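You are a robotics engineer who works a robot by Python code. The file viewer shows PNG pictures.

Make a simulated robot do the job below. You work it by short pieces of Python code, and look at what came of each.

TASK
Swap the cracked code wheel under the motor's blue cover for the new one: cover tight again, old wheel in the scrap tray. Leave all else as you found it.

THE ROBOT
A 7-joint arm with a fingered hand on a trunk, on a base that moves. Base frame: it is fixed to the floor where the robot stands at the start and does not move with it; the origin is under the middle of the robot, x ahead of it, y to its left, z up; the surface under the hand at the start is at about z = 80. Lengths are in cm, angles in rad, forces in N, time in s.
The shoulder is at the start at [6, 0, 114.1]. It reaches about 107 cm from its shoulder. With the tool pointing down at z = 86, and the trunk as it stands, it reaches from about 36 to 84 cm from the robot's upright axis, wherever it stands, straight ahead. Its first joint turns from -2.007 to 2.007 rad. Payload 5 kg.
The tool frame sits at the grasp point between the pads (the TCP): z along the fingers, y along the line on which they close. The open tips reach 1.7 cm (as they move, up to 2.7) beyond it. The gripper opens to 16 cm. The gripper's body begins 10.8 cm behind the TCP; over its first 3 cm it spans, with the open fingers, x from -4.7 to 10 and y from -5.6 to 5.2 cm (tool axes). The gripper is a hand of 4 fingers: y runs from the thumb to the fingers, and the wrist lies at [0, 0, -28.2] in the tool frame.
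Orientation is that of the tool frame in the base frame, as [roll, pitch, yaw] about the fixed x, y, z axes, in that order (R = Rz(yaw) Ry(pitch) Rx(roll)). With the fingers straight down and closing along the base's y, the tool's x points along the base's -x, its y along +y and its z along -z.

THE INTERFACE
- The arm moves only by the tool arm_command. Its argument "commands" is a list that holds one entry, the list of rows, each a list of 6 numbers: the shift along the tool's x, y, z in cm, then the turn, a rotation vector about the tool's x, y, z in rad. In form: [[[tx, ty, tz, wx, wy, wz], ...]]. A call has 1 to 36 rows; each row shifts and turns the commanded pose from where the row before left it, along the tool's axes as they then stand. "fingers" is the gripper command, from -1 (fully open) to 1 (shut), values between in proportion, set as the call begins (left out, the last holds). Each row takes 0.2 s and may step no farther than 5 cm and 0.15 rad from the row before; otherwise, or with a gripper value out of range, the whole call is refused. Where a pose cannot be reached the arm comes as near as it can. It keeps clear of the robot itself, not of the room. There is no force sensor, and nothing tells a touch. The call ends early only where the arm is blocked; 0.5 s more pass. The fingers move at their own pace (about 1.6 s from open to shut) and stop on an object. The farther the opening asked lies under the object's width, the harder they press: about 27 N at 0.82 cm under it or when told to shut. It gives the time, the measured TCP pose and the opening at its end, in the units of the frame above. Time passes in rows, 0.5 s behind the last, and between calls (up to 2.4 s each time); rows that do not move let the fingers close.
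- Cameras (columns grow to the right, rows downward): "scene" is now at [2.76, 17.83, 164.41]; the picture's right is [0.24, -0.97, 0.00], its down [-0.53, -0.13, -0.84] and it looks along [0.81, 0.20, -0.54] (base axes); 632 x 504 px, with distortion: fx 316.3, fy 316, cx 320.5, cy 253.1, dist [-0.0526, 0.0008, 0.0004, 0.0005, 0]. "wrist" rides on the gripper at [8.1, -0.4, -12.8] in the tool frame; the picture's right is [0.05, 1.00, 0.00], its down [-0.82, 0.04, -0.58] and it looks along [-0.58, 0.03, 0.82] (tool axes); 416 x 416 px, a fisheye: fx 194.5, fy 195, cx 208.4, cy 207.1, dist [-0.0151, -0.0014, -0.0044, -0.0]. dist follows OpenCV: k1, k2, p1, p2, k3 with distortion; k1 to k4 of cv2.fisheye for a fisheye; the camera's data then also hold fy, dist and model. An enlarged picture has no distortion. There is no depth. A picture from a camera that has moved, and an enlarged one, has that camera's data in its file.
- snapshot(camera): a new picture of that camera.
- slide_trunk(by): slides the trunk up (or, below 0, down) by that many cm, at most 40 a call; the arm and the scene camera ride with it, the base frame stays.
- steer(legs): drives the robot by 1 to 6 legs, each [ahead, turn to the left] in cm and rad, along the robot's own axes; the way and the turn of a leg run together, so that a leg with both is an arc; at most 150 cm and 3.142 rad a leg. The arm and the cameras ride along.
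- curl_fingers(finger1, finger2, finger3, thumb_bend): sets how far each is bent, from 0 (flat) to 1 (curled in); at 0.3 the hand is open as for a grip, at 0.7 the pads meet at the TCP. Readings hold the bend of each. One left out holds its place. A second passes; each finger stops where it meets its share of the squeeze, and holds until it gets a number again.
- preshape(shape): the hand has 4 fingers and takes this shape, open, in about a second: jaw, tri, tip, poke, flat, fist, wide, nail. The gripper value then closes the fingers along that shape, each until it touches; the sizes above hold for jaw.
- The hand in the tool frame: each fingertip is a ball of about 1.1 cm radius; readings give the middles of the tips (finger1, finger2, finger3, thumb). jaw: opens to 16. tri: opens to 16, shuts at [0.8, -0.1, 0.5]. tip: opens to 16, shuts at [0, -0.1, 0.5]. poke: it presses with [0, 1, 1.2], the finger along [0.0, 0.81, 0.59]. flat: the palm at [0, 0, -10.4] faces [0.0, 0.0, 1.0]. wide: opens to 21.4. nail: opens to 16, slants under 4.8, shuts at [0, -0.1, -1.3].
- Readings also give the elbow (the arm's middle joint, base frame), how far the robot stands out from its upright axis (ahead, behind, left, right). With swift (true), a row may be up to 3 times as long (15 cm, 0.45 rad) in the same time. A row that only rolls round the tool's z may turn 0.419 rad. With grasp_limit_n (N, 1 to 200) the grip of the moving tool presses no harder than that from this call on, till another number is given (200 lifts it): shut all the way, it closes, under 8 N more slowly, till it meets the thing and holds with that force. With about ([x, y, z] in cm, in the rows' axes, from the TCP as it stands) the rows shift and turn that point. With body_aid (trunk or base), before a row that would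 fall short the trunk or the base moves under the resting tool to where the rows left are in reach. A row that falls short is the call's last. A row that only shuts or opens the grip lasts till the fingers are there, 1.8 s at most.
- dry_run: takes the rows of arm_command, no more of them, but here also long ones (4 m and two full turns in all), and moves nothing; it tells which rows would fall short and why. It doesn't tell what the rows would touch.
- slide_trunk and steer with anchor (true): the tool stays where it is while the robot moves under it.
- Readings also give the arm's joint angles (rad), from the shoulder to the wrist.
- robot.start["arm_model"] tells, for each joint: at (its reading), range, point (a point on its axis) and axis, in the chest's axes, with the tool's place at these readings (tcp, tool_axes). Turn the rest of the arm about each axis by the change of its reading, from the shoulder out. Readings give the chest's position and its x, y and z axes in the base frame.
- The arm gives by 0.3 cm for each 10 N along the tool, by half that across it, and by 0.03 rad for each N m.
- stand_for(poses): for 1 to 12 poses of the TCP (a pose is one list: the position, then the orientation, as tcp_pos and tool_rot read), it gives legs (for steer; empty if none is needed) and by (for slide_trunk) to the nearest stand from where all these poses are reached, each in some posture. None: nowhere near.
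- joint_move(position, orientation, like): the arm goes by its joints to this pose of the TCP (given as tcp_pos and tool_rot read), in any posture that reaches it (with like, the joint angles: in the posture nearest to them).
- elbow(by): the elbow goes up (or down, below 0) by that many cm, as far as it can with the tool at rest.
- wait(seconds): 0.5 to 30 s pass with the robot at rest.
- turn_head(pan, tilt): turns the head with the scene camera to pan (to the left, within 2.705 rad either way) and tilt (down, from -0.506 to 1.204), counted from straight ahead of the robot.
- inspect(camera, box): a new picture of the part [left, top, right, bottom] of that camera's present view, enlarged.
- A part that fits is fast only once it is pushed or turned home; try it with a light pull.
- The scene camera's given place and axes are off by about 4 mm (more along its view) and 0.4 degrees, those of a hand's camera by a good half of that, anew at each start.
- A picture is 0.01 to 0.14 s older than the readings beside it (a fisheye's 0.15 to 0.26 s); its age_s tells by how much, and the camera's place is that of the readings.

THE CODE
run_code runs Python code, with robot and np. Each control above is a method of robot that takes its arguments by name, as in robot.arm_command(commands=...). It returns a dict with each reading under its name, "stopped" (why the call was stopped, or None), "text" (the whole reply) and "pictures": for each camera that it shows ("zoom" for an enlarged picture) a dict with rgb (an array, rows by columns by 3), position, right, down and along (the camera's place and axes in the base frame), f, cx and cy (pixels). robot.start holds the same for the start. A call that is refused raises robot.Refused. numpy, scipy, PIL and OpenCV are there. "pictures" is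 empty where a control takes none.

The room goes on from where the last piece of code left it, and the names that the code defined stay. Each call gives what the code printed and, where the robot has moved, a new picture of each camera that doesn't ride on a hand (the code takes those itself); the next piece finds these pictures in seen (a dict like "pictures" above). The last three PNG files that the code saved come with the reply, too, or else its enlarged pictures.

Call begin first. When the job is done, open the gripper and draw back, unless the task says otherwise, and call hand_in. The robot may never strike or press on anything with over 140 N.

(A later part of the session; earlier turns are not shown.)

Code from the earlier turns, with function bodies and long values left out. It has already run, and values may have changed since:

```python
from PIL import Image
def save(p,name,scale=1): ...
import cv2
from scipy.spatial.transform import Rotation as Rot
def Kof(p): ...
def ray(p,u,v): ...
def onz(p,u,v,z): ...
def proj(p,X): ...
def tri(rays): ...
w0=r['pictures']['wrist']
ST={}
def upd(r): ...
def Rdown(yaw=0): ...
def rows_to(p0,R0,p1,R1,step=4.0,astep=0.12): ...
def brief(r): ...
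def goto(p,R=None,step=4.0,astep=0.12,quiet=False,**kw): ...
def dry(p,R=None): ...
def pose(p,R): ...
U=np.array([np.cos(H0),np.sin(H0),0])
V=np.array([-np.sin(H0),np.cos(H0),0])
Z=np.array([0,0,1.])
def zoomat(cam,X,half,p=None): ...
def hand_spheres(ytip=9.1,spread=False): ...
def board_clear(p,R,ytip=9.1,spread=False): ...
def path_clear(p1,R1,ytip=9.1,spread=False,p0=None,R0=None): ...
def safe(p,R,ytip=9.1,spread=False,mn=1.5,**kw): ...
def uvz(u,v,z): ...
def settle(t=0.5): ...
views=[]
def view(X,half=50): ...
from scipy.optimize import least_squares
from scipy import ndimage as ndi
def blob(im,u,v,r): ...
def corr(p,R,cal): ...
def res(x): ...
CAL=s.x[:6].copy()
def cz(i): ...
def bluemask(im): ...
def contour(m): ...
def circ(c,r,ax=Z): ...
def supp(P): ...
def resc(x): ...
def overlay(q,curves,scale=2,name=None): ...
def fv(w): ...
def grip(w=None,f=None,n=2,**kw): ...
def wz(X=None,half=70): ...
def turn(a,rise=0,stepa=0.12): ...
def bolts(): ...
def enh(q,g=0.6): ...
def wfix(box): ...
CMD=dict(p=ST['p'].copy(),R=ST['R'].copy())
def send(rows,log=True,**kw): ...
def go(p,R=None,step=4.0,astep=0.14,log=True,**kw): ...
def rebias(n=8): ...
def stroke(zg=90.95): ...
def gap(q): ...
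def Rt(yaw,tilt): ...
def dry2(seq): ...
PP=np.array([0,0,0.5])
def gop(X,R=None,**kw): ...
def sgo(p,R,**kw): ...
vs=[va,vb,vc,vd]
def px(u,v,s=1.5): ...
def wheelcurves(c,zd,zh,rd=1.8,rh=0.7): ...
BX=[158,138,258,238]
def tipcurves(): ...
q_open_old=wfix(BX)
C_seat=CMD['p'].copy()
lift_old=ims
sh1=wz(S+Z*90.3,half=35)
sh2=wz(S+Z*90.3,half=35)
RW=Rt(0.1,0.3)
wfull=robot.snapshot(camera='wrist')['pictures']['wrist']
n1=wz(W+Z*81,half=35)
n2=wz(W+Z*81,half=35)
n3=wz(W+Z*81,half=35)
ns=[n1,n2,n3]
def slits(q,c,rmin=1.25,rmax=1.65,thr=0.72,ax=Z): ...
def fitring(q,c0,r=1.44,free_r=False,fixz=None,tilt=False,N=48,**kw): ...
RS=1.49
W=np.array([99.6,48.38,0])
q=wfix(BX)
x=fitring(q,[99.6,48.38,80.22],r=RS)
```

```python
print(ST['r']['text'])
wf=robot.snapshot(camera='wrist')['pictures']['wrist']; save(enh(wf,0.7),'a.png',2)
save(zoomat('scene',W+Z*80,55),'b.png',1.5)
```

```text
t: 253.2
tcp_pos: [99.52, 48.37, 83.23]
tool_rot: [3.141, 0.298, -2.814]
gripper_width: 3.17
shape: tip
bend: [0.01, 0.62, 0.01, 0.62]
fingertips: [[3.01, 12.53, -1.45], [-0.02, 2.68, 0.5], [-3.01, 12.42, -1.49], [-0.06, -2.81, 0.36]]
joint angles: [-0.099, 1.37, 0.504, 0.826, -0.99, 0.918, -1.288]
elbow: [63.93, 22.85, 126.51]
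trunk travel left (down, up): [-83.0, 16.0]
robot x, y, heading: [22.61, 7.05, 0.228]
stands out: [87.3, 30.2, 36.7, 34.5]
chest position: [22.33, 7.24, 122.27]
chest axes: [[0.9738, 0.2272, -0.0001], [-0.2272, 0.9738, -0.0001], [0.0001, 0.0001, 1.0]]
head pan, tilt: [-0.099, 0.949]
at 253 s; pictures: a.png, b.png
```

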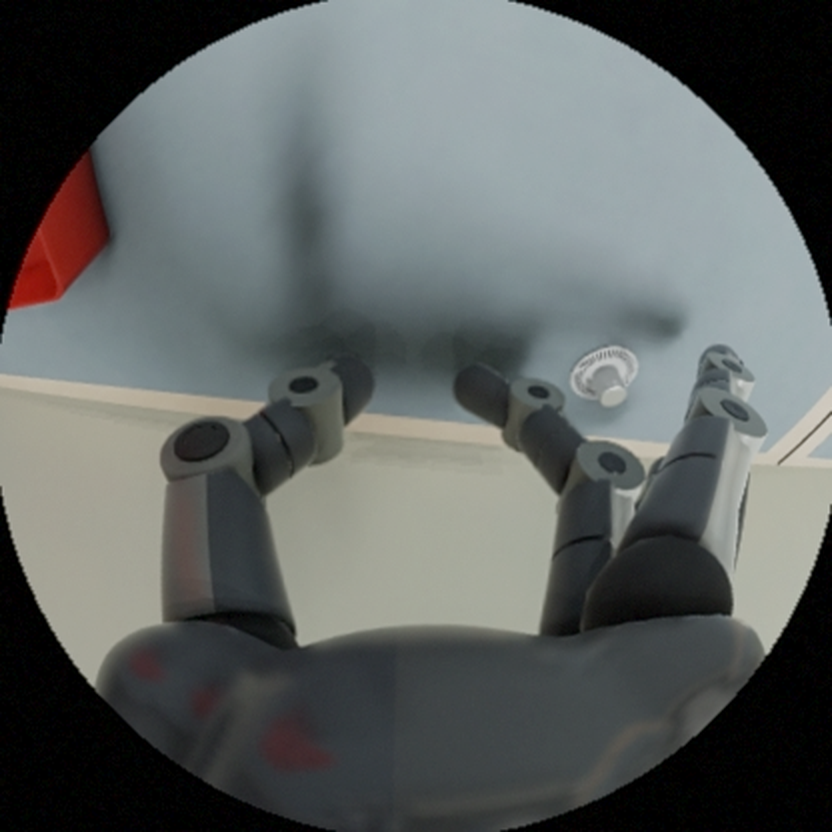

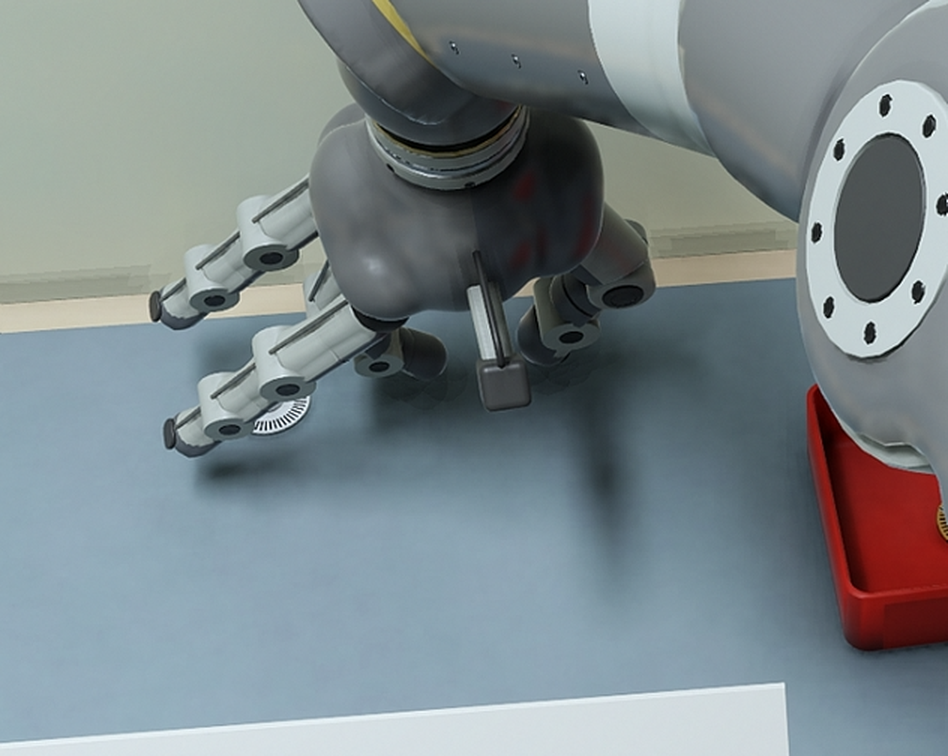

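```python
wfc=corr(wf,ST['R'],CAL); W2=onz(wfc,604/2,371/2,80.22); print(W2,W2@U,W2@V)
gop(W+Z*88,RW,step=1.5)
W2[2]=0
for tl in (0.3,0.35,0.4): dry2([(W2+Z*88,Rt(0.1,tl)),(W2+Z*81.6,Rt(0.1,tl))])
q=wz(W2+Z*80.5,half=35); print(fitring(q,W2+Z*80.22,r=RS,rmin=1.1,rmax=1.9)); save(enh(q,0.8),'a.png',1.5)
```

```text
[97.031 57.555 80.22 ] 107.52943412845433 34.133847226405315
cmd [99.46 48.33 88.48] meas-cmd [0.01 0.06 0.15] [-0.001  0.001  0.   ] w 3.17
2 every row is in reach
fingertips at the last pose, as now bent (base frame): [[89.9, 68.3, 82.2], [96.4, 60.0, 81.1], [95.4, 70.1, 84.0], [98.1, 54.9, 81.2]]
2 every row is in reach
fingertips at the last pose, as now bent (base frame): [[89.9, 68.3, 82.0], [96.4, 60.1, 81.1], [95.3, 70.1, 84.1], [98.1, 54.9, 81.3]]
2 every row is in reach
fingertips at the last pose, as now bent (base frame): [[89.9, 68.3, 81.8], [96.5, 60.1, 81.1], [95.1, 70.1, 84.2], [98.1, 54.9, 81.3]]
(array([97.406, 57.661, 80.165, -0.047,  0.   ,  0.   ,  1.49 ]), 38, 0.1, 1.0)
at 255 s; pictures: scene, a.png
```

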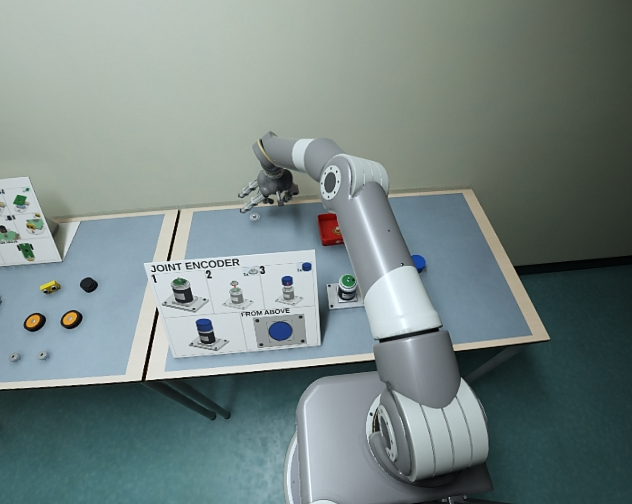

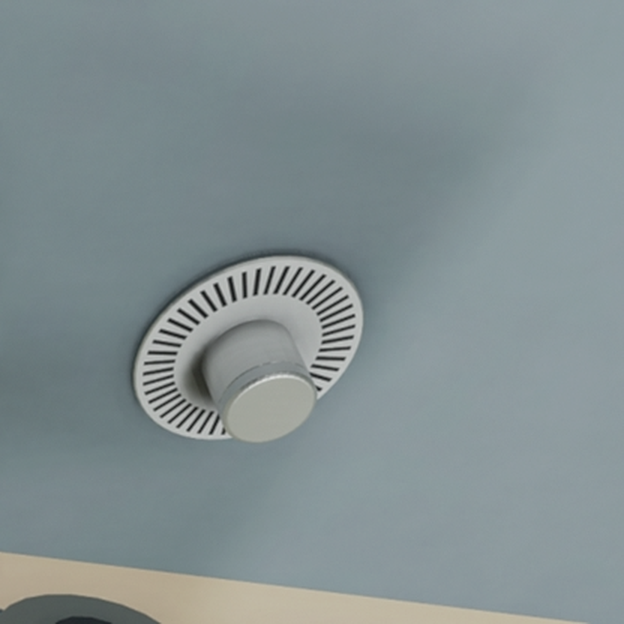

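```python
TL=0.33; RW=Rt(0.25,TL); W=np.array([97.4,57.66,0])
gop(W+Z*88,RW); print(ST['r']['elbow'])
def locate(c,box=None):
    q=wfix(box) if box else wz(c,half=35)
    try: x=fitring(q,c,r=RS,rmin=1.15,rmax=1.85)
    except Exception as e: print('no fit'); save(enh(q),'fail.png',2); raise
    pp=ST['p']+ST['R']@PP; print(x,'rel to PP',(x[0][:3]-pp).round(2)); return q,x[0][:3],x[0][:3]-pp
q,c,rel=locate(W+Z*80.22)
gop(W+Z*84.5,RW,step=1.2); print(ST['r']['elbow']); q,c,rel=locate(W+Z*80.22)
gop(W+Z*82.6,RW,step=0.7); print(ST['r']['elbow']); q,c,rel=locate(W+Z*80.22,BX)
overlay(enh(q,0.8),wheelcurves(c,c[2],c[2]+1.52,1.88,0.73)+tipcurves(),2,'a.png');
```

```text
cmd [97.26 57.59 88.47] meas-cmd [ 0.01 -0.07 -0.05] [ 0.     0.001 -0.   ] w 3.16
[61.59, 27.44, 126.83]
(array([97.365, 57.725, 80.205, -0.048,  0.   ,  0.   ,  1.49 ]), 38, 0.12, 0.99) rel to PP [-0.07  0.17 -7.77]
cmd [97.26 57.59 84.97] meas-cmd [ 0.04 -0.17  0.05] [-0.    -0.    -0.003] w 3.16
[61.73, 27.59, 124.64]
(array([97.397, 57.789, 80.324, -0.049,  0.   ,  0.   ,  1.49 ]), 38, 0.11, 0.99) rel to PP [-0.08  0.28 -4.17]
cmd [97.26 57.59 83.07] meas-cmd [ 0.1  -0.02  0.02] [ 0.002  0.001 -0.002] w 3.16
[61.82, 28.13, 123.15]
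(array([97.367, 57.801, 80.17 , -0.049,  0.   ,  0.   ,  1.49 ]), 39, 0.1, 0.99) rel to PP [-0.14  0.18 -2.48]
at 260 s; pictures: scene, a.png
```

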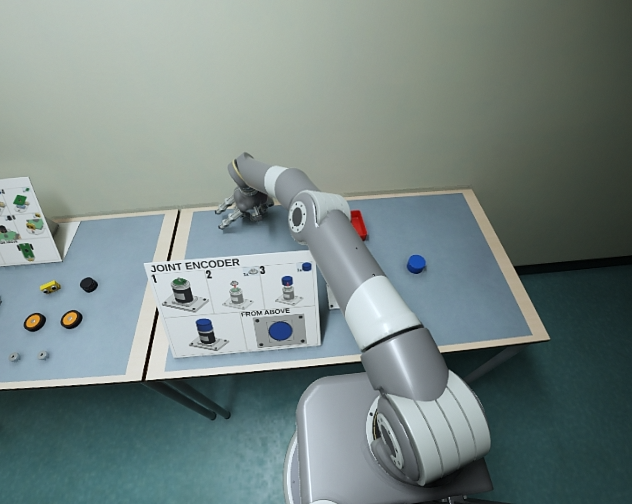

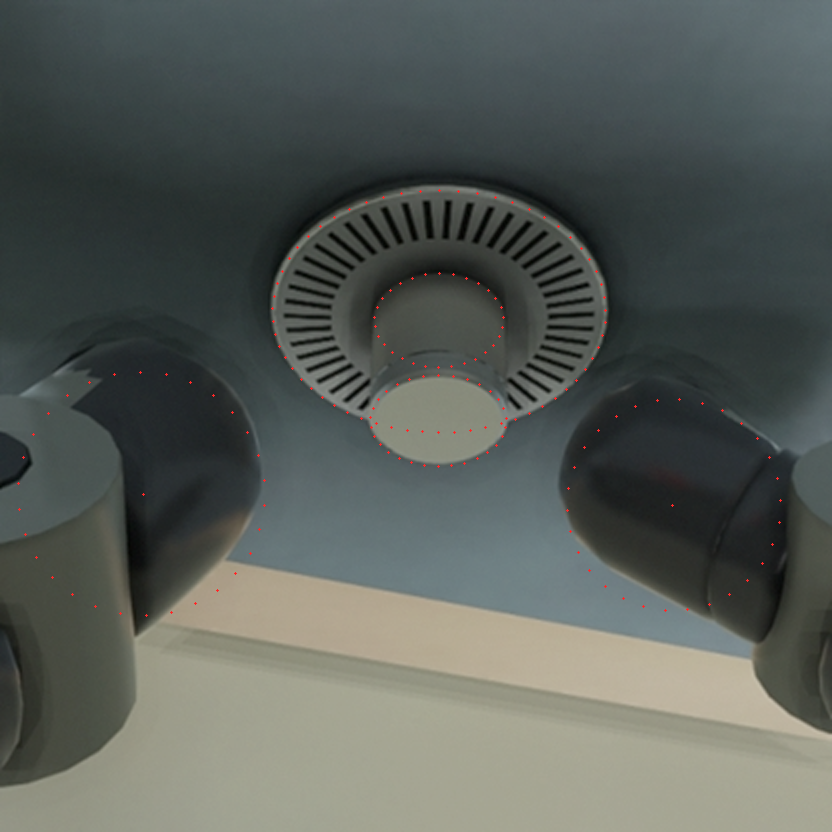

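```python
def camtool(z,p,R): 
    return R.T@(np.array(z['position'])-p), R.T@np.stack([z['right'],z['down'],z['along']],1)
L=[camtool(v['z'],v['p'],v['R']) for v in views]+[camtool(w0,np.array(robot.start['tcp_pos']),Rot.from_euler('xyz',robot.start['tool_rot']).as_matrix()),camtool(wf,np.array([99.52, 48.37, 83.23]),Rot.from_euler('xyz',[3.141, 0.298, -2.814]).as_matrix())]
raw=robot.snapshot(camera='wrist')['pictures']['wrist']; L.append(camtool(raw,ST['p'],ST['R']))
for a,b in L: print(a,Rot.from_matrix(b).as_rotvec())
print(ST['r']['fingertips'])
```

```text
[  8.134  -0.397 -12.925] [-0.493 -0.466  1.467]
[  8.283  -0.306 -12.794] [-0.493 -0.469  1.466]
[  7.981  -0.452 -12.833] [-0.488 -0.467  1.467]
[  8.013  -0.338 -12.821] [-0.49  -0.467  1.466]
[  8.13   -0.299 -12.914] [-0.492 -0.464  1.468]
[  8.125  -0.312 -12.865] [-0.494 -0.463  1.468]
[  8.067  -0.525 -12.877] [-0.493 -0.464  1.466]
[  8.373  -0.411 -12.792] [-0.491 -0.466  1.465]
[  8.27   -0.452 -12.859] [-0.489 -0.464  1.467]
[[3.01, 12.53, -1.45], [-0.02, 2.68, 0.5], [-3.01, 12.42, -1.49], [-0.06, -2.81, 0.36]]
at 260 s; pictures: none, as the robot has not moved
```

```python
CT=np.array([8.12,-0.39,-12.84]); CR=Rot.from_matrix(np.array([b for a,b in L])).mean().as_matrix()
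def toolpose(q):   # q: corrected picture
    Rc=np.stack([q['right'],q['down'],q['along']],1); Rc=Rot.from_matrix(Rc).as_matrix()
    R=Rc@CR.T@Rot.from_rotvec(CAL[3:]).as_matrix().T
    return np.array(q['position'])-R@(CT+CAL[:3]),R
def tipcurves(q,ft=None):
    p,R=toolpose(q); out=[]; ft=ft or ST['r']['fingertips']
    for k,r_,z_ in ((1,1.1,0.58),(3,1.25,0.38)):
        c=p+R@np.array([0,ft[k][1],z_]); out+=[circ(c,r_,c-q['position'])[::4],c[None]]
    return out
def locate(c,box=None,**kw):
    q=wfix(box) if box else wz(c,half=35)
    try: x=fitring(q,c,r=RS,rmin=1.15,rmax=1.85,**kw)
    except Exception as e: print('no fit'); save(enh(q),'fail.png',2); raise
    p,R=toolpose(q); pp=p+R@PP; print(x,'rel to PP',(x[0][:3]-pp).round(2),'tool-cmd',(p-CMD['p']).round(2)); return q,x[0][:3],x[0][:3]-pp
q,c,rel=locate(W+Z*80.22,BX)
p,R=toolpose(q_open_old); print('old wheel rel PP at grasp',fitring(q_open_old,[68.58,20.37,90.03],r=RS)[0][:3]-(p+R@PP), p-C_seat)
overlay(enh(q,0.8),wheelcurves(c,c[2],c[2]+1.52,1.88,0.73)+tipcurves(q),2,'a.png');
```

```text
(array([97.365, 57.799, 80.176, -0.048,  0.   ,  0.   ,  1.49 ]), 40, 0.19, 1.0) rel to PP [-0.02  0.32 -2.42] tool-cmd [-0.01 -0.18 -0.  ]
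old wheel rel PP at grasp [ 0.023  0.111 -1.28 ] [ 0.019 -0.017  0.081]
at 260 s; pictures: scene, a.png
```

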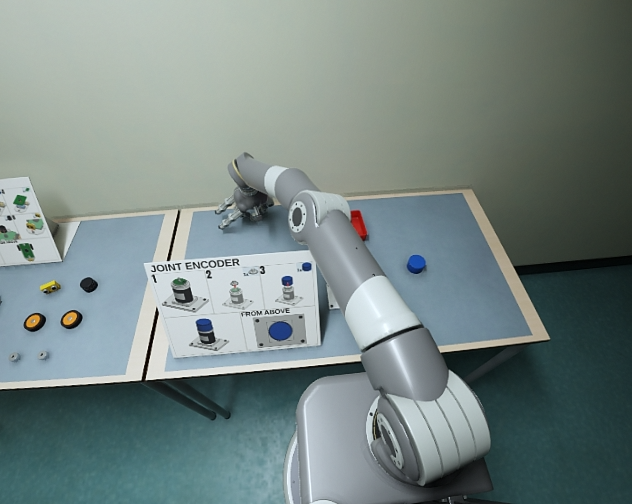

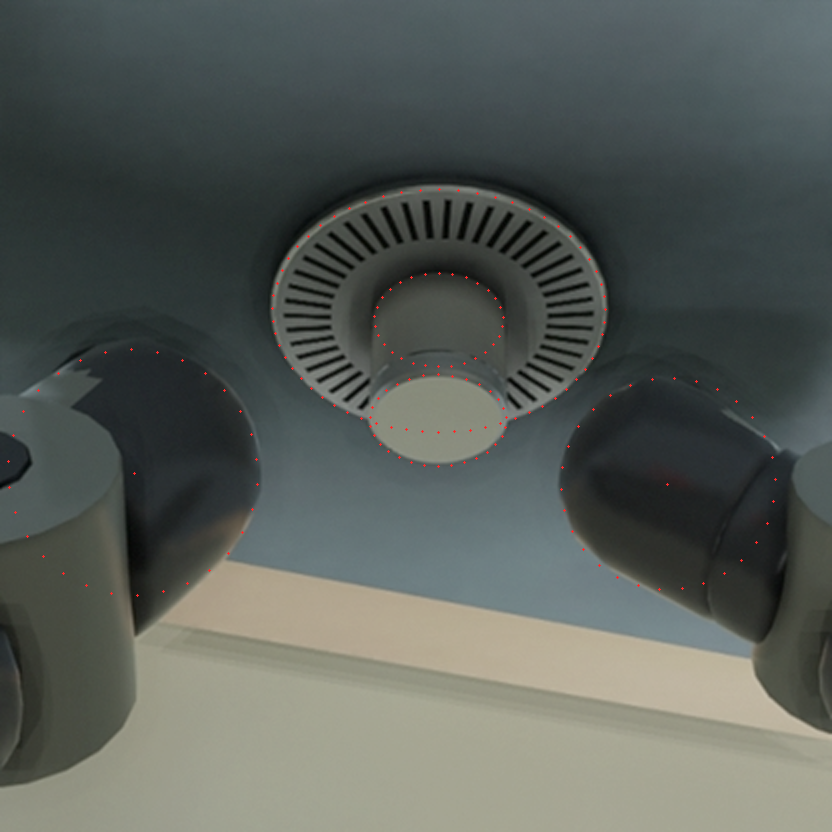

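```python
go(CMD['p']+np.array([rel[0],rel[1]-0.02,-0.6]),step=0.4); q,c,rel=locate(W+Z*80.22,BX)
go(CMD['p']+np.array([rel[0]*0.7,rel[1]*0.7,rel[2]+1.33]),step=0.3); q,c,rel=locate(W+Z*80.22,BX); qa=q
grip(2.1,n=4,grasp_limit_n=6); qb,c,rel=locate(W+Z*80.22,BX)
Image.fromarray(np.hstack([overlay(enh(k,0.7),[],1.8) for k in (qa,qb)])).save('a.png')
```

```text
cmd [97.24 57.88 82.47] meas-cmd [ 0.09 -0.   -0.08] [0.002 0.001 0.   ] w 3.16
(array([97.3  , 57.798, 80.297, -0.048,  0.   ,  0.   ,  1.49 ]), 38, 0.12, 0.99) rel to PP [ 0.03 -0.08 -1.8 ] tool-cmd [-0.11 -0.08  0.1 ]
cmd [97.25 57.83 82.  ] meas-cmd [-0.04 -0.09  0.03] [ 0.001 -0.003 -0.004] w 3.16
(array([97.44 , 57.801, 80.204, -0.049,  0.   ,  0.   ,  1.49 ]), 37, 0.18, 0.99) rel to PP [ 0.05  0.01 -1.33] tool-cmd [-0.01 -0.11  0.01]
grip 2.01 [[3.01, 12.53, -1.45], [0.03, 2.01, 0.59], [-3.01, 12.42, -1.49], [0.03, -2.23, 0.37]] [0.01, 0.65, 0.01, 0.65] tcp [97.21, 57.74, 82.08]
(array([97.459, 57.865, 80.237,  0.022,  0.   ,  0.   ,  1.49 ]), 24, 0.12, 1.0) rel to PP [ 0.06  0.21 -1.39] tool-cmd [-0.   -0.25  0.1 ]
at 265 s; pictures: scene, a.png
```

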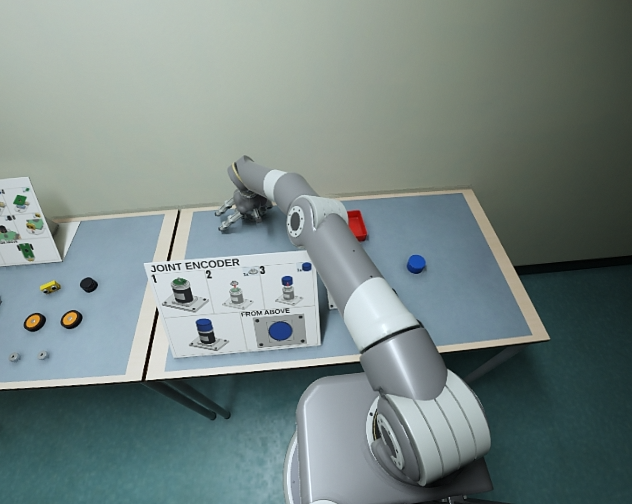

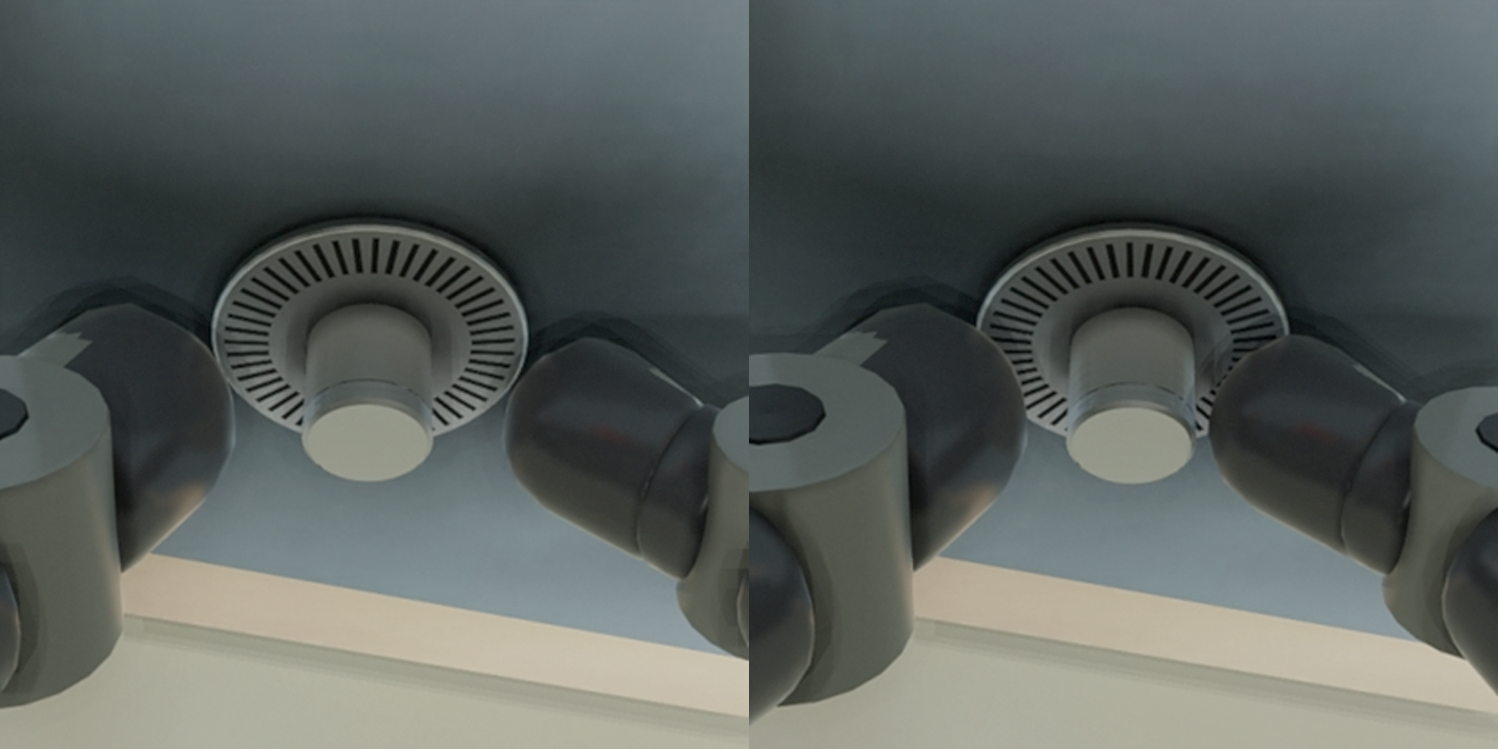

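```python
grip(f=1,n=6,grasp_limit_n=6); qa=wfix(BX); print(ST['r']['fingertips'],ST['r']['gripper_width'])
go(CMD['p']+Z*0.6,step=0.2); qb=wfix(BX); print(ST['r']['fingertips'],ST['r']['gripper_width'])
Image.fromarray(np.hstack([overlay(enh(k,0.6),[],1.8) for k in (qa,qb)])).save('a.png')
```

```text
grip 0.9 [[3.02, 10.65, -0.28], [-0.1, 1.6, 0.65], [-2.92, 10.86, -0.25], [-0.02, -1.78, 0.43]] [0.17, 0.67, 0.13, 0.68] tcp [97.2, 57.74, 82.15]
[[3.07, 9.79, 0.21], [-0.1, 1.6, 0.65], [-3.0, 10.23, 0.13], [0.01, -1.67, 0.55]] 0.82
cmd [97.25 57.83 82.6 ] meas-cmd [-0.02 -0.07  0.17] [ 0.001 -0.001 -0.001] w 0.98
[[2.97, 10.89, -0.32], [0.04, 1.58, 0.7], [-3.0, 11.12, -0.31], [0.0, -1.7, 0.38]] 0.96
at 269 s; pictures: scene, a.png
```

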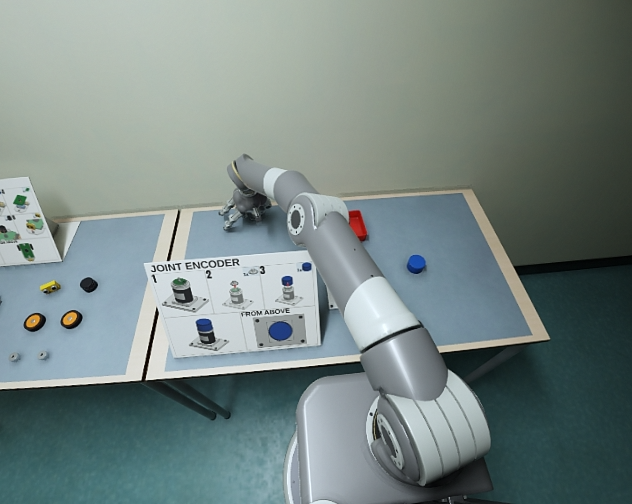

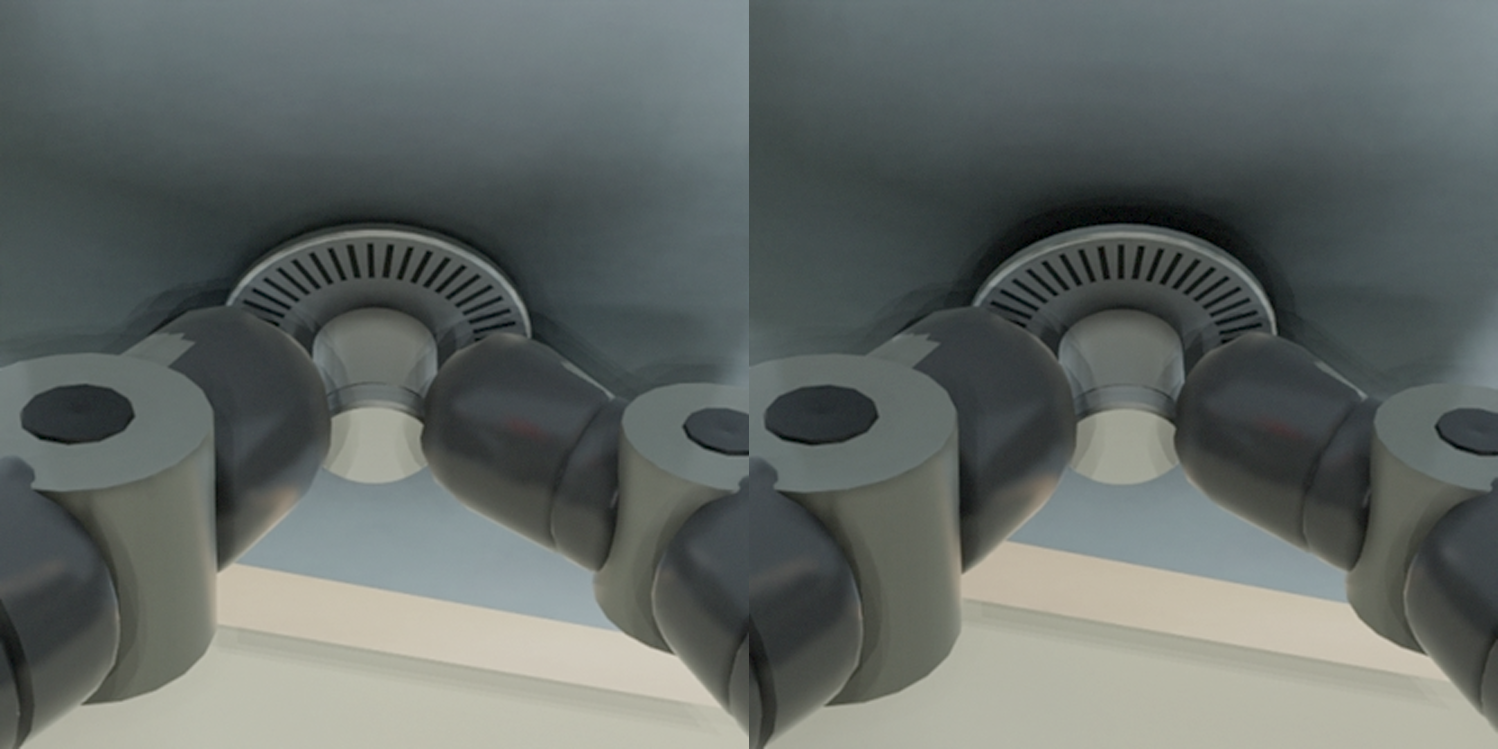

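```python
BW=[173,135,243,205]
def inhand(q=None,thr=0.72):
    q=q or wfix(BW); p,R=toolpose(q); pp=p+R@PP
    x,n,e,co=fitring(q,pp-Z*1.35,r=RS,rmin=1.1,rmax=1.9,tilt=True,thr=thr)
    ax=Rot.from_rotvec([x[4],x[5],0]).apply(Z)
    print('n',n,'err',e,co,'centre rel PP',(x[:3]-pp).round(3),'axis',ax.round(3),'| tool:',(R.T@(x[:3]-p)).round(3),(R.T@ax).round(3))
    return q,x[:3],ax,R.T@(x[:3]-p),R.T@ax
for k in (qa,qb): inhand(k)
q,c,ax,ct,at=inhand()
overlay(enh(q,0.6),[circ(c,1.88,ax)[::2],circ(c+ax*1.52,0.73,ax)[::4],circ(c,0.73,ax)[::4]],2,'a.png');
for k in lift_old: 
    try: inhand(k)
    except Exception as e: print(e)
```

```text
n 19 err 1.16 0.35 centre rel PP [ 0.832  0.561 -2.323] axis [ 0.031 -0.016  0.999] | tool: [-0.188  0.109  3.021] [-0.343 -0.026 -0.939]
n 18 err 0.66 0.31 centre rel PP [ 0.257  0.161 -1.565] axis [0.031 0.028 0.999] | tool: [0.221 0.024 2.079] [-0.362  0.011 -0.932]
n 19 err 1.43 0.19 centre rel PP [ 0.535  0.382 -1.944] axis [ 0.053 -0.04   0.998] | tool: [0.014 0.094 2.549] [-0.35  -0.059 -0.935]
n 17 err 0.96 0.44 centre rel PP [-0.151  0.939 -1.953] axis [0.025 0.033 0.999] | tool: [-0.108  0.104  2.667] [-0.419 -0.03  -0.908]
n 14 err 0.11 0.86 centre rel PP [ 0.008  0.04  -1.118] axis [-0.058  0.035  0.998] | tool: [ 0.4   -0.006  1.545] [-0.425  0.052 -0.904]
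n 14 err 0.15 0.82 centre rel PP [ 0.006  0.049 -1.128] axis [-0.059  0.037  0.998] | tool: [ 0.396 -0.003  1.558] [-0.427  0.052 -0.903]
at 269 s; pictures: scene, a.png
```

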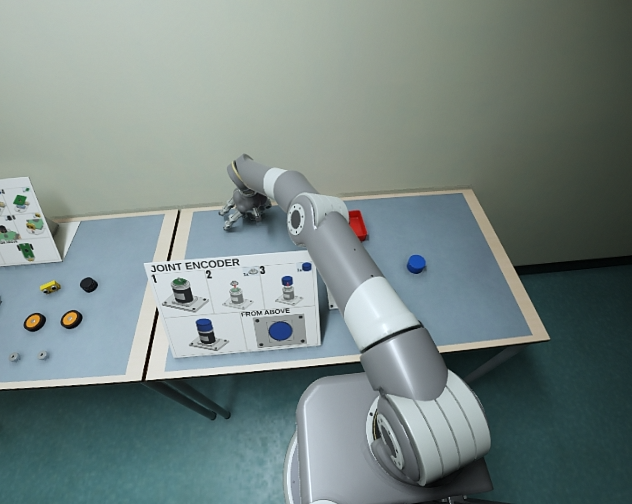

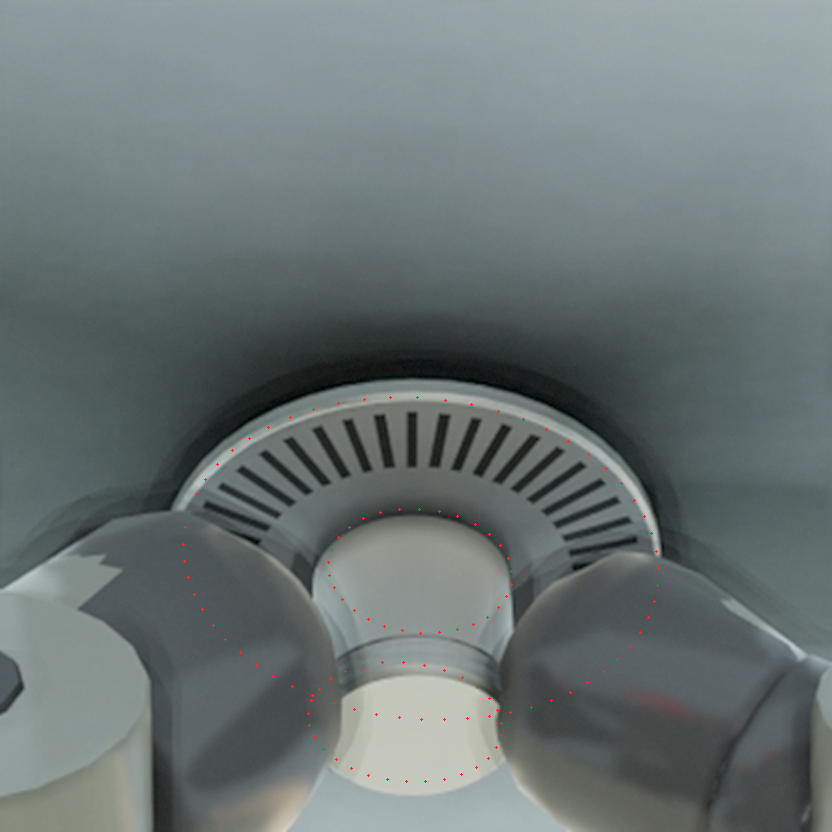

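```python
def fitring(q,c0,r=1.49,tilt=False,N=48,**kw):
    c0=np.array(c0,float)
    uv=slits(q,c0,**kw); P=np.array([onz(q,u,v,c0[2]) for u,v in uv])
    mid=np.angle(np.exp(1j*np.arctan2(P[:,1]-c0[1],P[:,0]-c0[0])).mean())
    a=np.angle(np.exp(1j*(np.arctan2(P[:,1]-c0[1],P[:,0]-c0[0])-mid))); o=np.argsort(a); a=a[o];uv=uv[o]
    d=np.diff(a); k=np.r_[0,np.cumsum(np.round(d/np.median(d)))]; ph=mid+np.mean(a-k*2*np.pi/N)
    def f(x):
        L=np.stack([r*np.cos(k*2*np.pi/N+x[3]),r*np.sin(k*2*np.pi/N+x[3]),0*k],1)
        if tilt: L=Rot.from_rotvec([x[4],x[5],0]).apply(L)
        return (proj(q,L+x[:3])-uv).ravel()
    s=least_squares(f,[c0[0],c0[1],c0[2],ph,0,0],loss='cauchy',f_scale=0.4)
    return s.x,len(uv),round(float(np.median(np.abs(s.fun))),2),round(float(np.abs(s.fun).max()),2)
for k in (qa,qb): inhand(k)
q,c,ax,ct,at=inhand(q)
overlay(enh(q,0.6),[circ(c,1.88,ax)[::2],circ(c+ax*1.52,0.73,ax)[::4],circ(c,0.73,ax)[::4]],2,'a.png');
for k in lift_old: inhand(k)
```

```text
n 19 err 0.06 16.55 centre rel PP [ 0.154  0.139 -1.441] axis [0.01  0.012 1.   ] | tool: [0.278 0.048 1.929] [-0.338  0.009 -0.941]
n 18 err 0.05 6.34 centre rel PP [ 0.179  0.098 -1.407] axis [-0.016  0.042  0.999] | tool: [0.263 0.005 1.897] [-0.328  0.045 -0.944]
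n 19 err 0.09 12.32 centre rel PP [ 0.189  0.119 -1.426] axis [-0.013  0.033  0.999] | tool: [0.251 0.018 1.922] [-0.327  0.036 -0.945]
n 17 err 0.14 19.26 centre rel PP [ 0.031  0.036 -1.103] axis [-0.061  0.028  0.998] | tool: [ 0.399 -0.03   1.529] [-0.418  0.057 -0.907]
n 14 err 0.07 0.75 centre rel PP [ 0.012  0.042 -1.117] axis [-0.06   0.034  0.998] | tool: [ 0.399 -0.01   1.545] [-0.424  0.054 -0.904]
n 14 err 0.05 1.32 centre rel PP [ 0.013  0.05  -1.124] axis [-0.062  0.034  0.997] | tool: [ 0.394 -0.009  1.554] [-0.424  0.055 -0.904]
at 269 s; pictures: a.png
```

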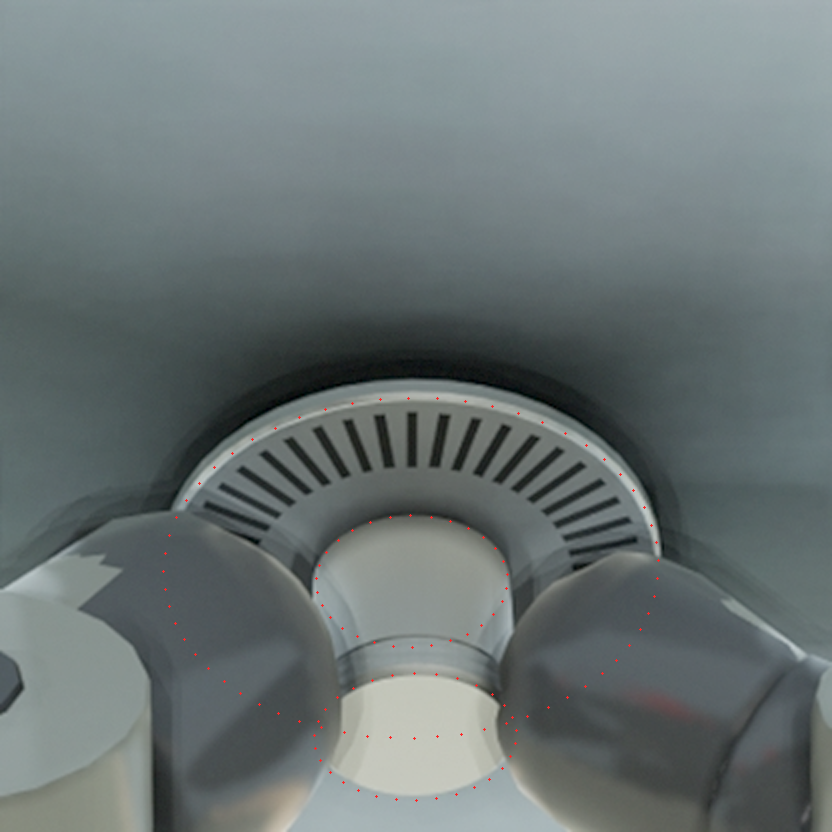

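```python
settle(3); q,c,ax,ct,at=inhand()
assert abs(ct[2]-1.92)<0.12
gop(W+Z*85,RW,step=1.0); gop(W+Z*90-U*3-V*4,RW,step=1.5); inhand()
gop(uvz(97,14,95),Rt(0.25,TL),step=2); print(ST['r']['elbow'])
gop(uvz(88,-2,97),Rt(0.6,TL),step=2,astep=0.08); q,c,ax,ct,at=inhand()
overlay(enh(q,0.6),[circ(c,1.88,ax)[::2],circ(c+ax*1.52,0.73,ax)[::4],circ(c,0.73,ax)[::4]],2,'a.png');
```

```text
n 18 err 0.08 12.48 centre rel PP [ 0.19   0.12  -1.426] axis [-0.014  0.032  0.999] | tool: [0.25  0.018 1.921] [-0.326  0.035 -0.945]
cmd [97.26 57.59 85.47] meas-cmd [ 0.14 -0.11 -0.02] [ 0.005 -0.002 -0.002] w 0.96
cmd [95.24 53.01 90.47] meas-cmd [0.06 0.1  0.11] [ 0.003  0.    -0.002] w 0.96
n 17 err 0.09 1.06 centre rel PP [ 0.19   0.11  -1.416] axis [-0.015  0.037  0.999] | tool: [0.252 0.01  1.911] [-0.328  0.04  -0.944]
cmd [91.18 35.49 95.47] meas-cmd [0.07 0.06 0.1 ] [ 0.003 -0.001 -0.001] w 0.96
[58.91, 9.99, 145.34]
cmd [86.07 17.82 97.47] meas-cmd [ 0.02 -0.05  0.03] [-0.001  0.002  0.001] w 0.9
n 18 err 0.08 20.82 centre rel PP [ 0.13   0.163 -1.388] axis [-0.028  0.038  0.999] | tool: [0.25  0.016 1.881] [-0.33   0.045 -0.943]
at 281 s; pictures: scene, a.png
```

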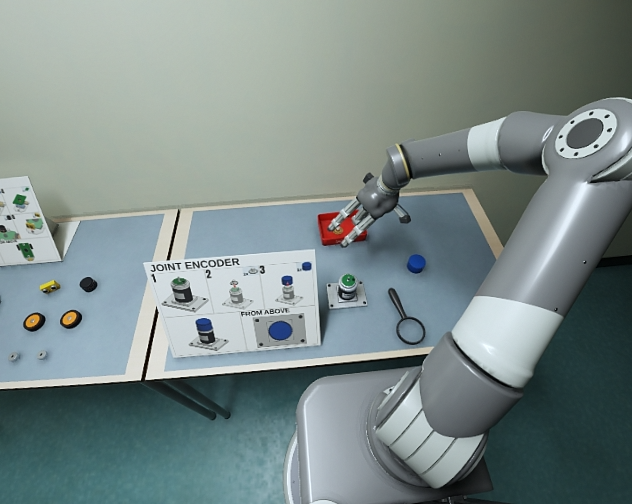

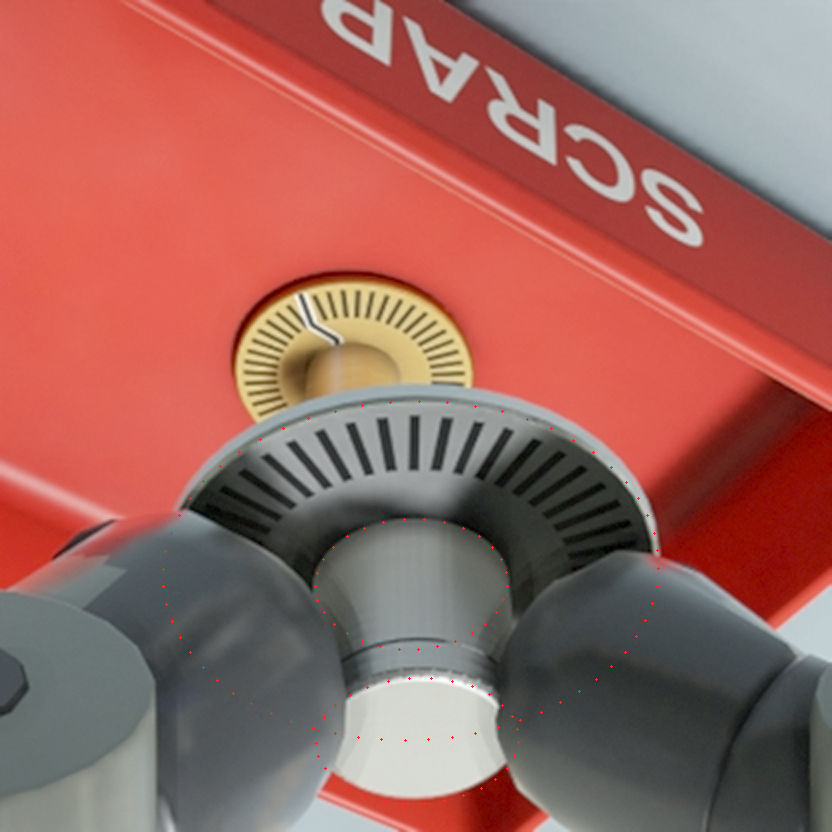

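```python
CTW=np.array([0.25,0.015,1.89]); ATW=np.array([-0.329,0.038,-0.9436]); ATW/=np.linalg.norm(ATW)
R_=Rt(1.4,TL); a_=R_@ATW; RI2=Rot.from_rotvec(np.cross(a_,Z)).as_matrix()@R_; print(RI2@ATW)
def gow(X,**kw): return go(np.array(X)-RI2@CTW,RI2,**kw)
S=np.array([68.59,20.44,0])
p1=uvz(78,-6,98); print(path_clear(p1,RI2,3,True,CMD['p'],CMD['R']),path_clear(S+Z*97,RI2,3,True,p1,RI2))
go(p1,RI2,step=2,astep=0.08)
gow(S+Z*95.5,step=1.5)
BI=[168,105,248,185]
q1=wfix([158,105,258,205]); inhand()
gow(S+Z*94,step=0.8); q2=wfix([158,105,258,205]); _,c,ax,ct,at=inhand()
def shaftcurves(S): return [circ(S+Z*91.1,0.2)[::8],circ(S+Z*89.82,0.5)[::5],circ(S+Z*89.45,2.0)[::2]]
Image.fromarray(np.hstack([overlay(enh(k,0.7),shaftcurves(S),2) for k in (q1,q2)])).save('a.png')
```

```text
[-0.  0.  1.]
9.5 6.7
cmd [77.34 11.79 98.  ] meas-cmd [-0.11  0.   -0.07] [ 0.001 -0.005 -0.   ] w 0.87
cmd [68.7  20.06 97.37] meas-cmd [-0.12 -0.06  0.17] [ 0.002 -0.003  0.002] w 0.92
n 19 err 0.1 3.33 centre rel PP [-0.053  0.265 -1.397] axis [-0.017 -0.008  1.   ] | tool: [ 0.214 -0.007  1.907] [-0.326  0.05  -0.944]
cmd [68.7  20.06 95.87] meas-cmd [-0.03 -0.02 -0.01] [ 0.001 -0.002  0.   ] w 0.92
n 20 err 0.09 18.88 centre rel PP [-0.059  0.266 -1.398] axis [-0.012 -0.011  1.   ] | tool: [ 0.21  -0.006  1.909] [-0.321  0.049 -0.946]
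at 289 s; pictures: scene, a.png
```

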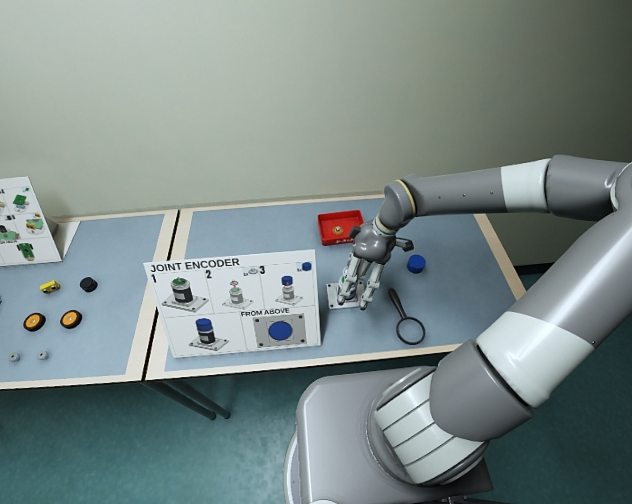

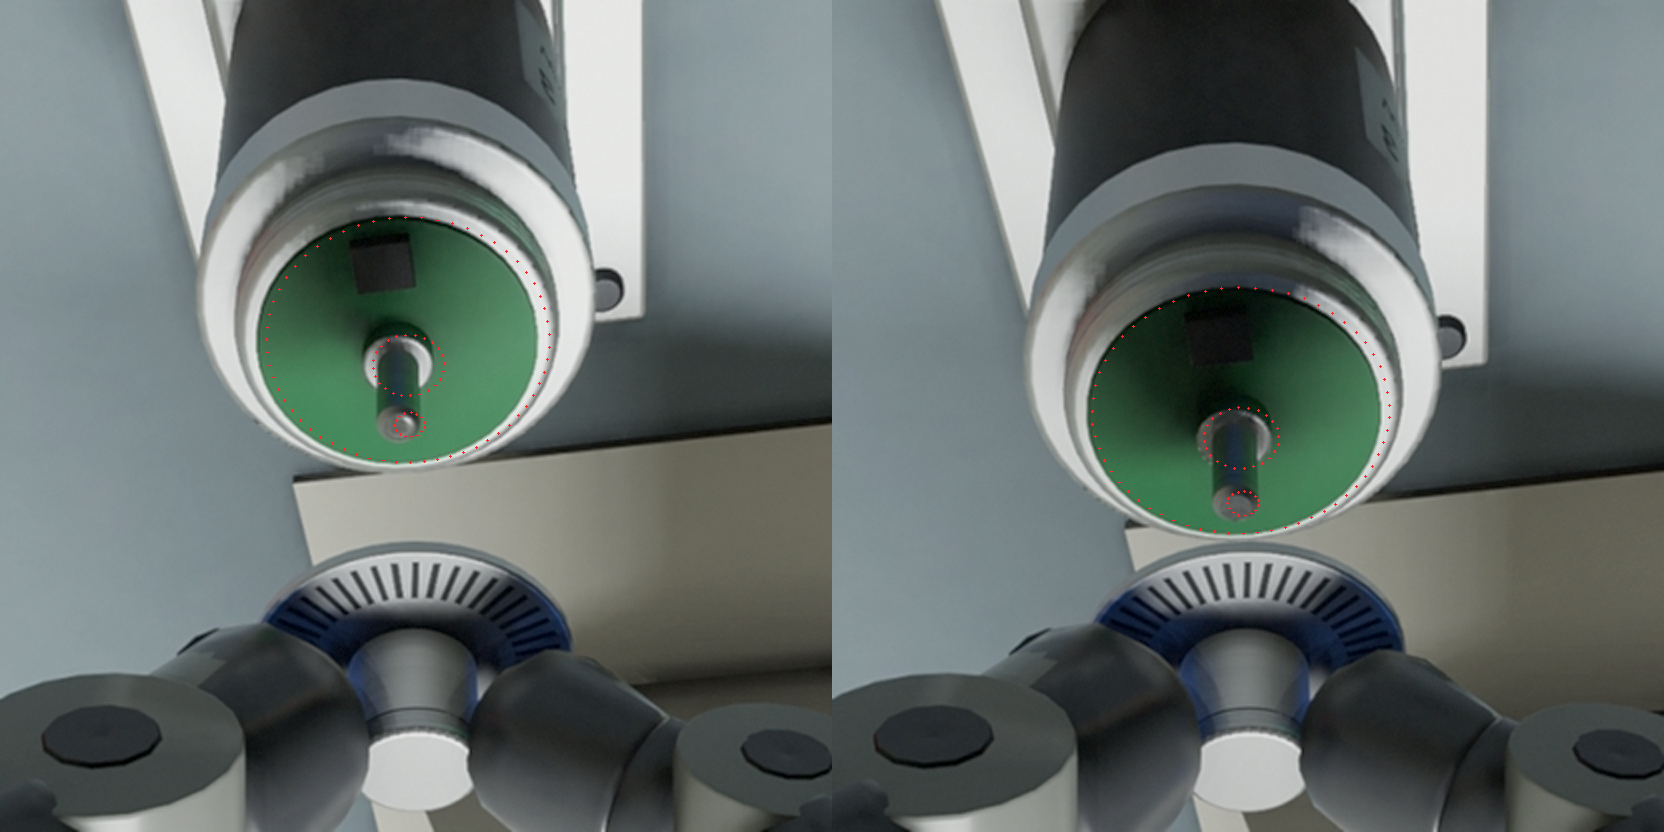

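```python
def pcb_edges(q,c,r=2.0):
    im=q['rgb'].astype(float); red=im[...,0]; pts=[]
    for t in np.linspace(0,2*np.pi,120,endpoint=False):
        d=np.array([np.cos(t),np.sin(t),0]); rr=np.linspace(r-0.3,r+0.3,61)
        uv=proj(q,c+rr[:,None]*d)
        if uv.min()<1 or uv.max()>414: continue
        v=ndi.map_coordinates(red,[uv[:,1],uv[:,0]],order=1); gq=ndi.map_coordinates(im[...,1],[uv[:,1],uv[:,0]],order=1)
        if not (gq[:6].mean()>1.25*v[:6].mean()): continue
        g=ndi.gaussian_filter1d(np.gradient(v),1.5); i=np.argmax(g[3:-3])+3
        if g[i]<3: continue
        w=g[i-3:i+4].clip(0); pts.append((uv[i-3:i+4]*w[:,None]).sum(0)/w.sum())
    return np.array(pts)
def fitpcb(q,c0=None,r=2.0,thick=0.1,fixz=None):
    c=np.array(c0 if c0 is not None else S+Z*89.45,float)
    for it in range(2):
        uv=pcb_edges(q,c)
        D=((uv[:,0]-q['cx'])/q['f'])[:,None]*q['right']+((uv[:,1]-q['cy'])/q['f'])[:,None]*q['down']+q['along']; o=q['position']
        def f(x):
            z=x[2] if fixz is None else fixz; rr=r if fixz is None else x[3]
            e=[np.linalg.norm((o+D*((zz-o[2])/D[:,2])[:,None])[:,:2]-x[:2],axis=1)-rr for zz in (z,z-thick)]
            return np.minimum(*e)
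        s=least_squares(f,np.r_[c,r],loss='cauchy',f_scale=0.015); c=s.x[:3]
    return s.x,len(uv),round(float(np.median(np.abs(s.fun))),3)
for k in (sh1,sh2,q1,q2,lift_old[2],lift_old[1],lift_old[0]): print(fitpcb(k))
for k in lift_old:
    w=inhand(k); pc=fitpcb(k)[0][:3]; print('  old wheel centre - pcb',(w[1]-pc).round(3))
for k in (q1,q2):
    w=inhand(k); pc=fitpcb(k)[0][:3]; print('  NEW wheel centre - pcb',(w[1]-pc).round(3))
print('seated',fitring(q_open_old,[68.58,20.37,90.03])[0][:3],fitpcb(q_open_old))
```

```text
(array([68.625, 20.554, 89.405,  2.   ]), 119, 0.002)
(array([68.646, 20.507, 89.464,  2.   ]), 96, 0.003)
(array([68.735, 20.506, 89.408,  2.   ]), 117, 0.003)
(array([68.667, 20.576, 89.34 ,  2.   ]), 117, 0.002)
(array([68.588, 20.488, 89.338,  2.   ]), 103, 0.001)
(array([68.571, 20.504, 89.37 ,  2.   ]), 82, 0.001)
(array([68.523, 20.465, 89.345,  2.   ]), 67, 0.002)
n 17 err 0.14 19.26 centre rel PP [ 0.031  0.036 -1.103] axis [-0.061  0.028  0.998] | tool: [ 0.399 -0.03   1.529] [-0.418  0.057 -0.907]
  old wheel centre - pcb [-0.019 -0.187  1.898]
n 14 err 0.07 0.75 centre rel PP [ 0.012  0.042 -1.117] axis [-0.06   0.034  0.998] | tool: [ 0.399 -0.01   1.545] [-0.424  0.054 -0.904]
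  old wheel centre - pcb [-0.04  -0.107  2.593]
n 14 err 0.05 1.32 centre rel PP [ 0.013  0.05  -1.124] axis [-0.062  0.034  0.997] | tool: [ 0.394 -0.009  1.554] [-0.424  0.055 -0.904]
  old wheel centre - pcb [-0.068 -0.133  3.744]
n 20 err 0.2 20.56 centre rel PP [-0.011  0.129 -1.257] axis [-0.038 -0.     0.999] | tool: [ 0.296 -0.037  1.728] [-0.334  0.07  -0.94 ]
  NEW wheel centre - pcb [-0.064 -0.204  6.338]
n 17 err 0.1 1.23 centre rel PP [-0.048  0.212 -1.338] axis [-0.019 -0.006  1.   ] | tool: [ 0.241 -0.011  1.834] [-0.326  0.055 -0.944]
  NEW wheel centre - pcb [-0.026 -0.14   4.708]
seated [68.623 20.463 90.023] (array([68.621, 20.585, 89.31 ,  2.   ]), 25, 0.005)
at 289 s; pictures: none, as the robot has not moved
```

```python
def measure():
    qw=wfix(BW); w=inhand(qw); qp=corr(robot.inspect(camera='wrist',box=[168,120,248,200])['pictures']['zoom'],ST['R'],CAL)
    pc,n,e=fitpcb(qp); d=w[1]-pc[:3]; print('  pcb',pc[:3],n,e,' wheel-pcb',d.round(3),'tool-cmd',(toolpose(qp)[0]-CMD['p']).round(2)); return qp,d,w
TGT=np.array([0,-0.11,0.71])
go(CMD['p']+np.array([0.035,-0.02,-1.2]),step=0.5); qa,d,w=measure()
go(CMD['p']+np.array([(TGT-d)[0],(TGT-d)[1],2.45-d[2]]),step=0.4); qb,d,w=measure()
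Image.fromarray(np.hstack([overlay(enh(k,0.6),[],2) for k in (qa,qb)])).save('a.png')
```

```text
cmd [68.73 20.04 94.67] meas-cmd [-0.09 -0.13  0.05] [ 0.003 -0.003 -0.001] w 0.92
n 19 err 0.11 3.38 centre rel PP [-0.063  0.278 -1.413] axis [-0.01  -0.007  1.   ] | tool: [ 0.205 -0.003  1.927] [-0.325  0.047 -0.944]
  pcb [68.553 20.564 89.313] 78 0.002  wheel-pcb [-0.012 -0.118  3.447] tool-cmd [-0.1  -0.04 -0.02]
cmd [68.74 20.05 93.67] meas-cmd [ 0.02 -0.03  0.13] [ 0.003 -0.003 -0.001] w 0.92
n 20 err 0.11 18.96 centre rel PP [-0.061  0.282 -1.411] axis [-0.013 -0.012  1.   ] | tool: [ 0.201 -0.003  1.926] [-0.322  0.047 -0.946]
  pcb [68.575 20.572 89.435] 68 0.002  wheel-pcb [-0.015 -0.108  2.48 ] tool-cmd [-0.1  -0.03  0.13]
at 292 s; pictures: scene, a.png
```

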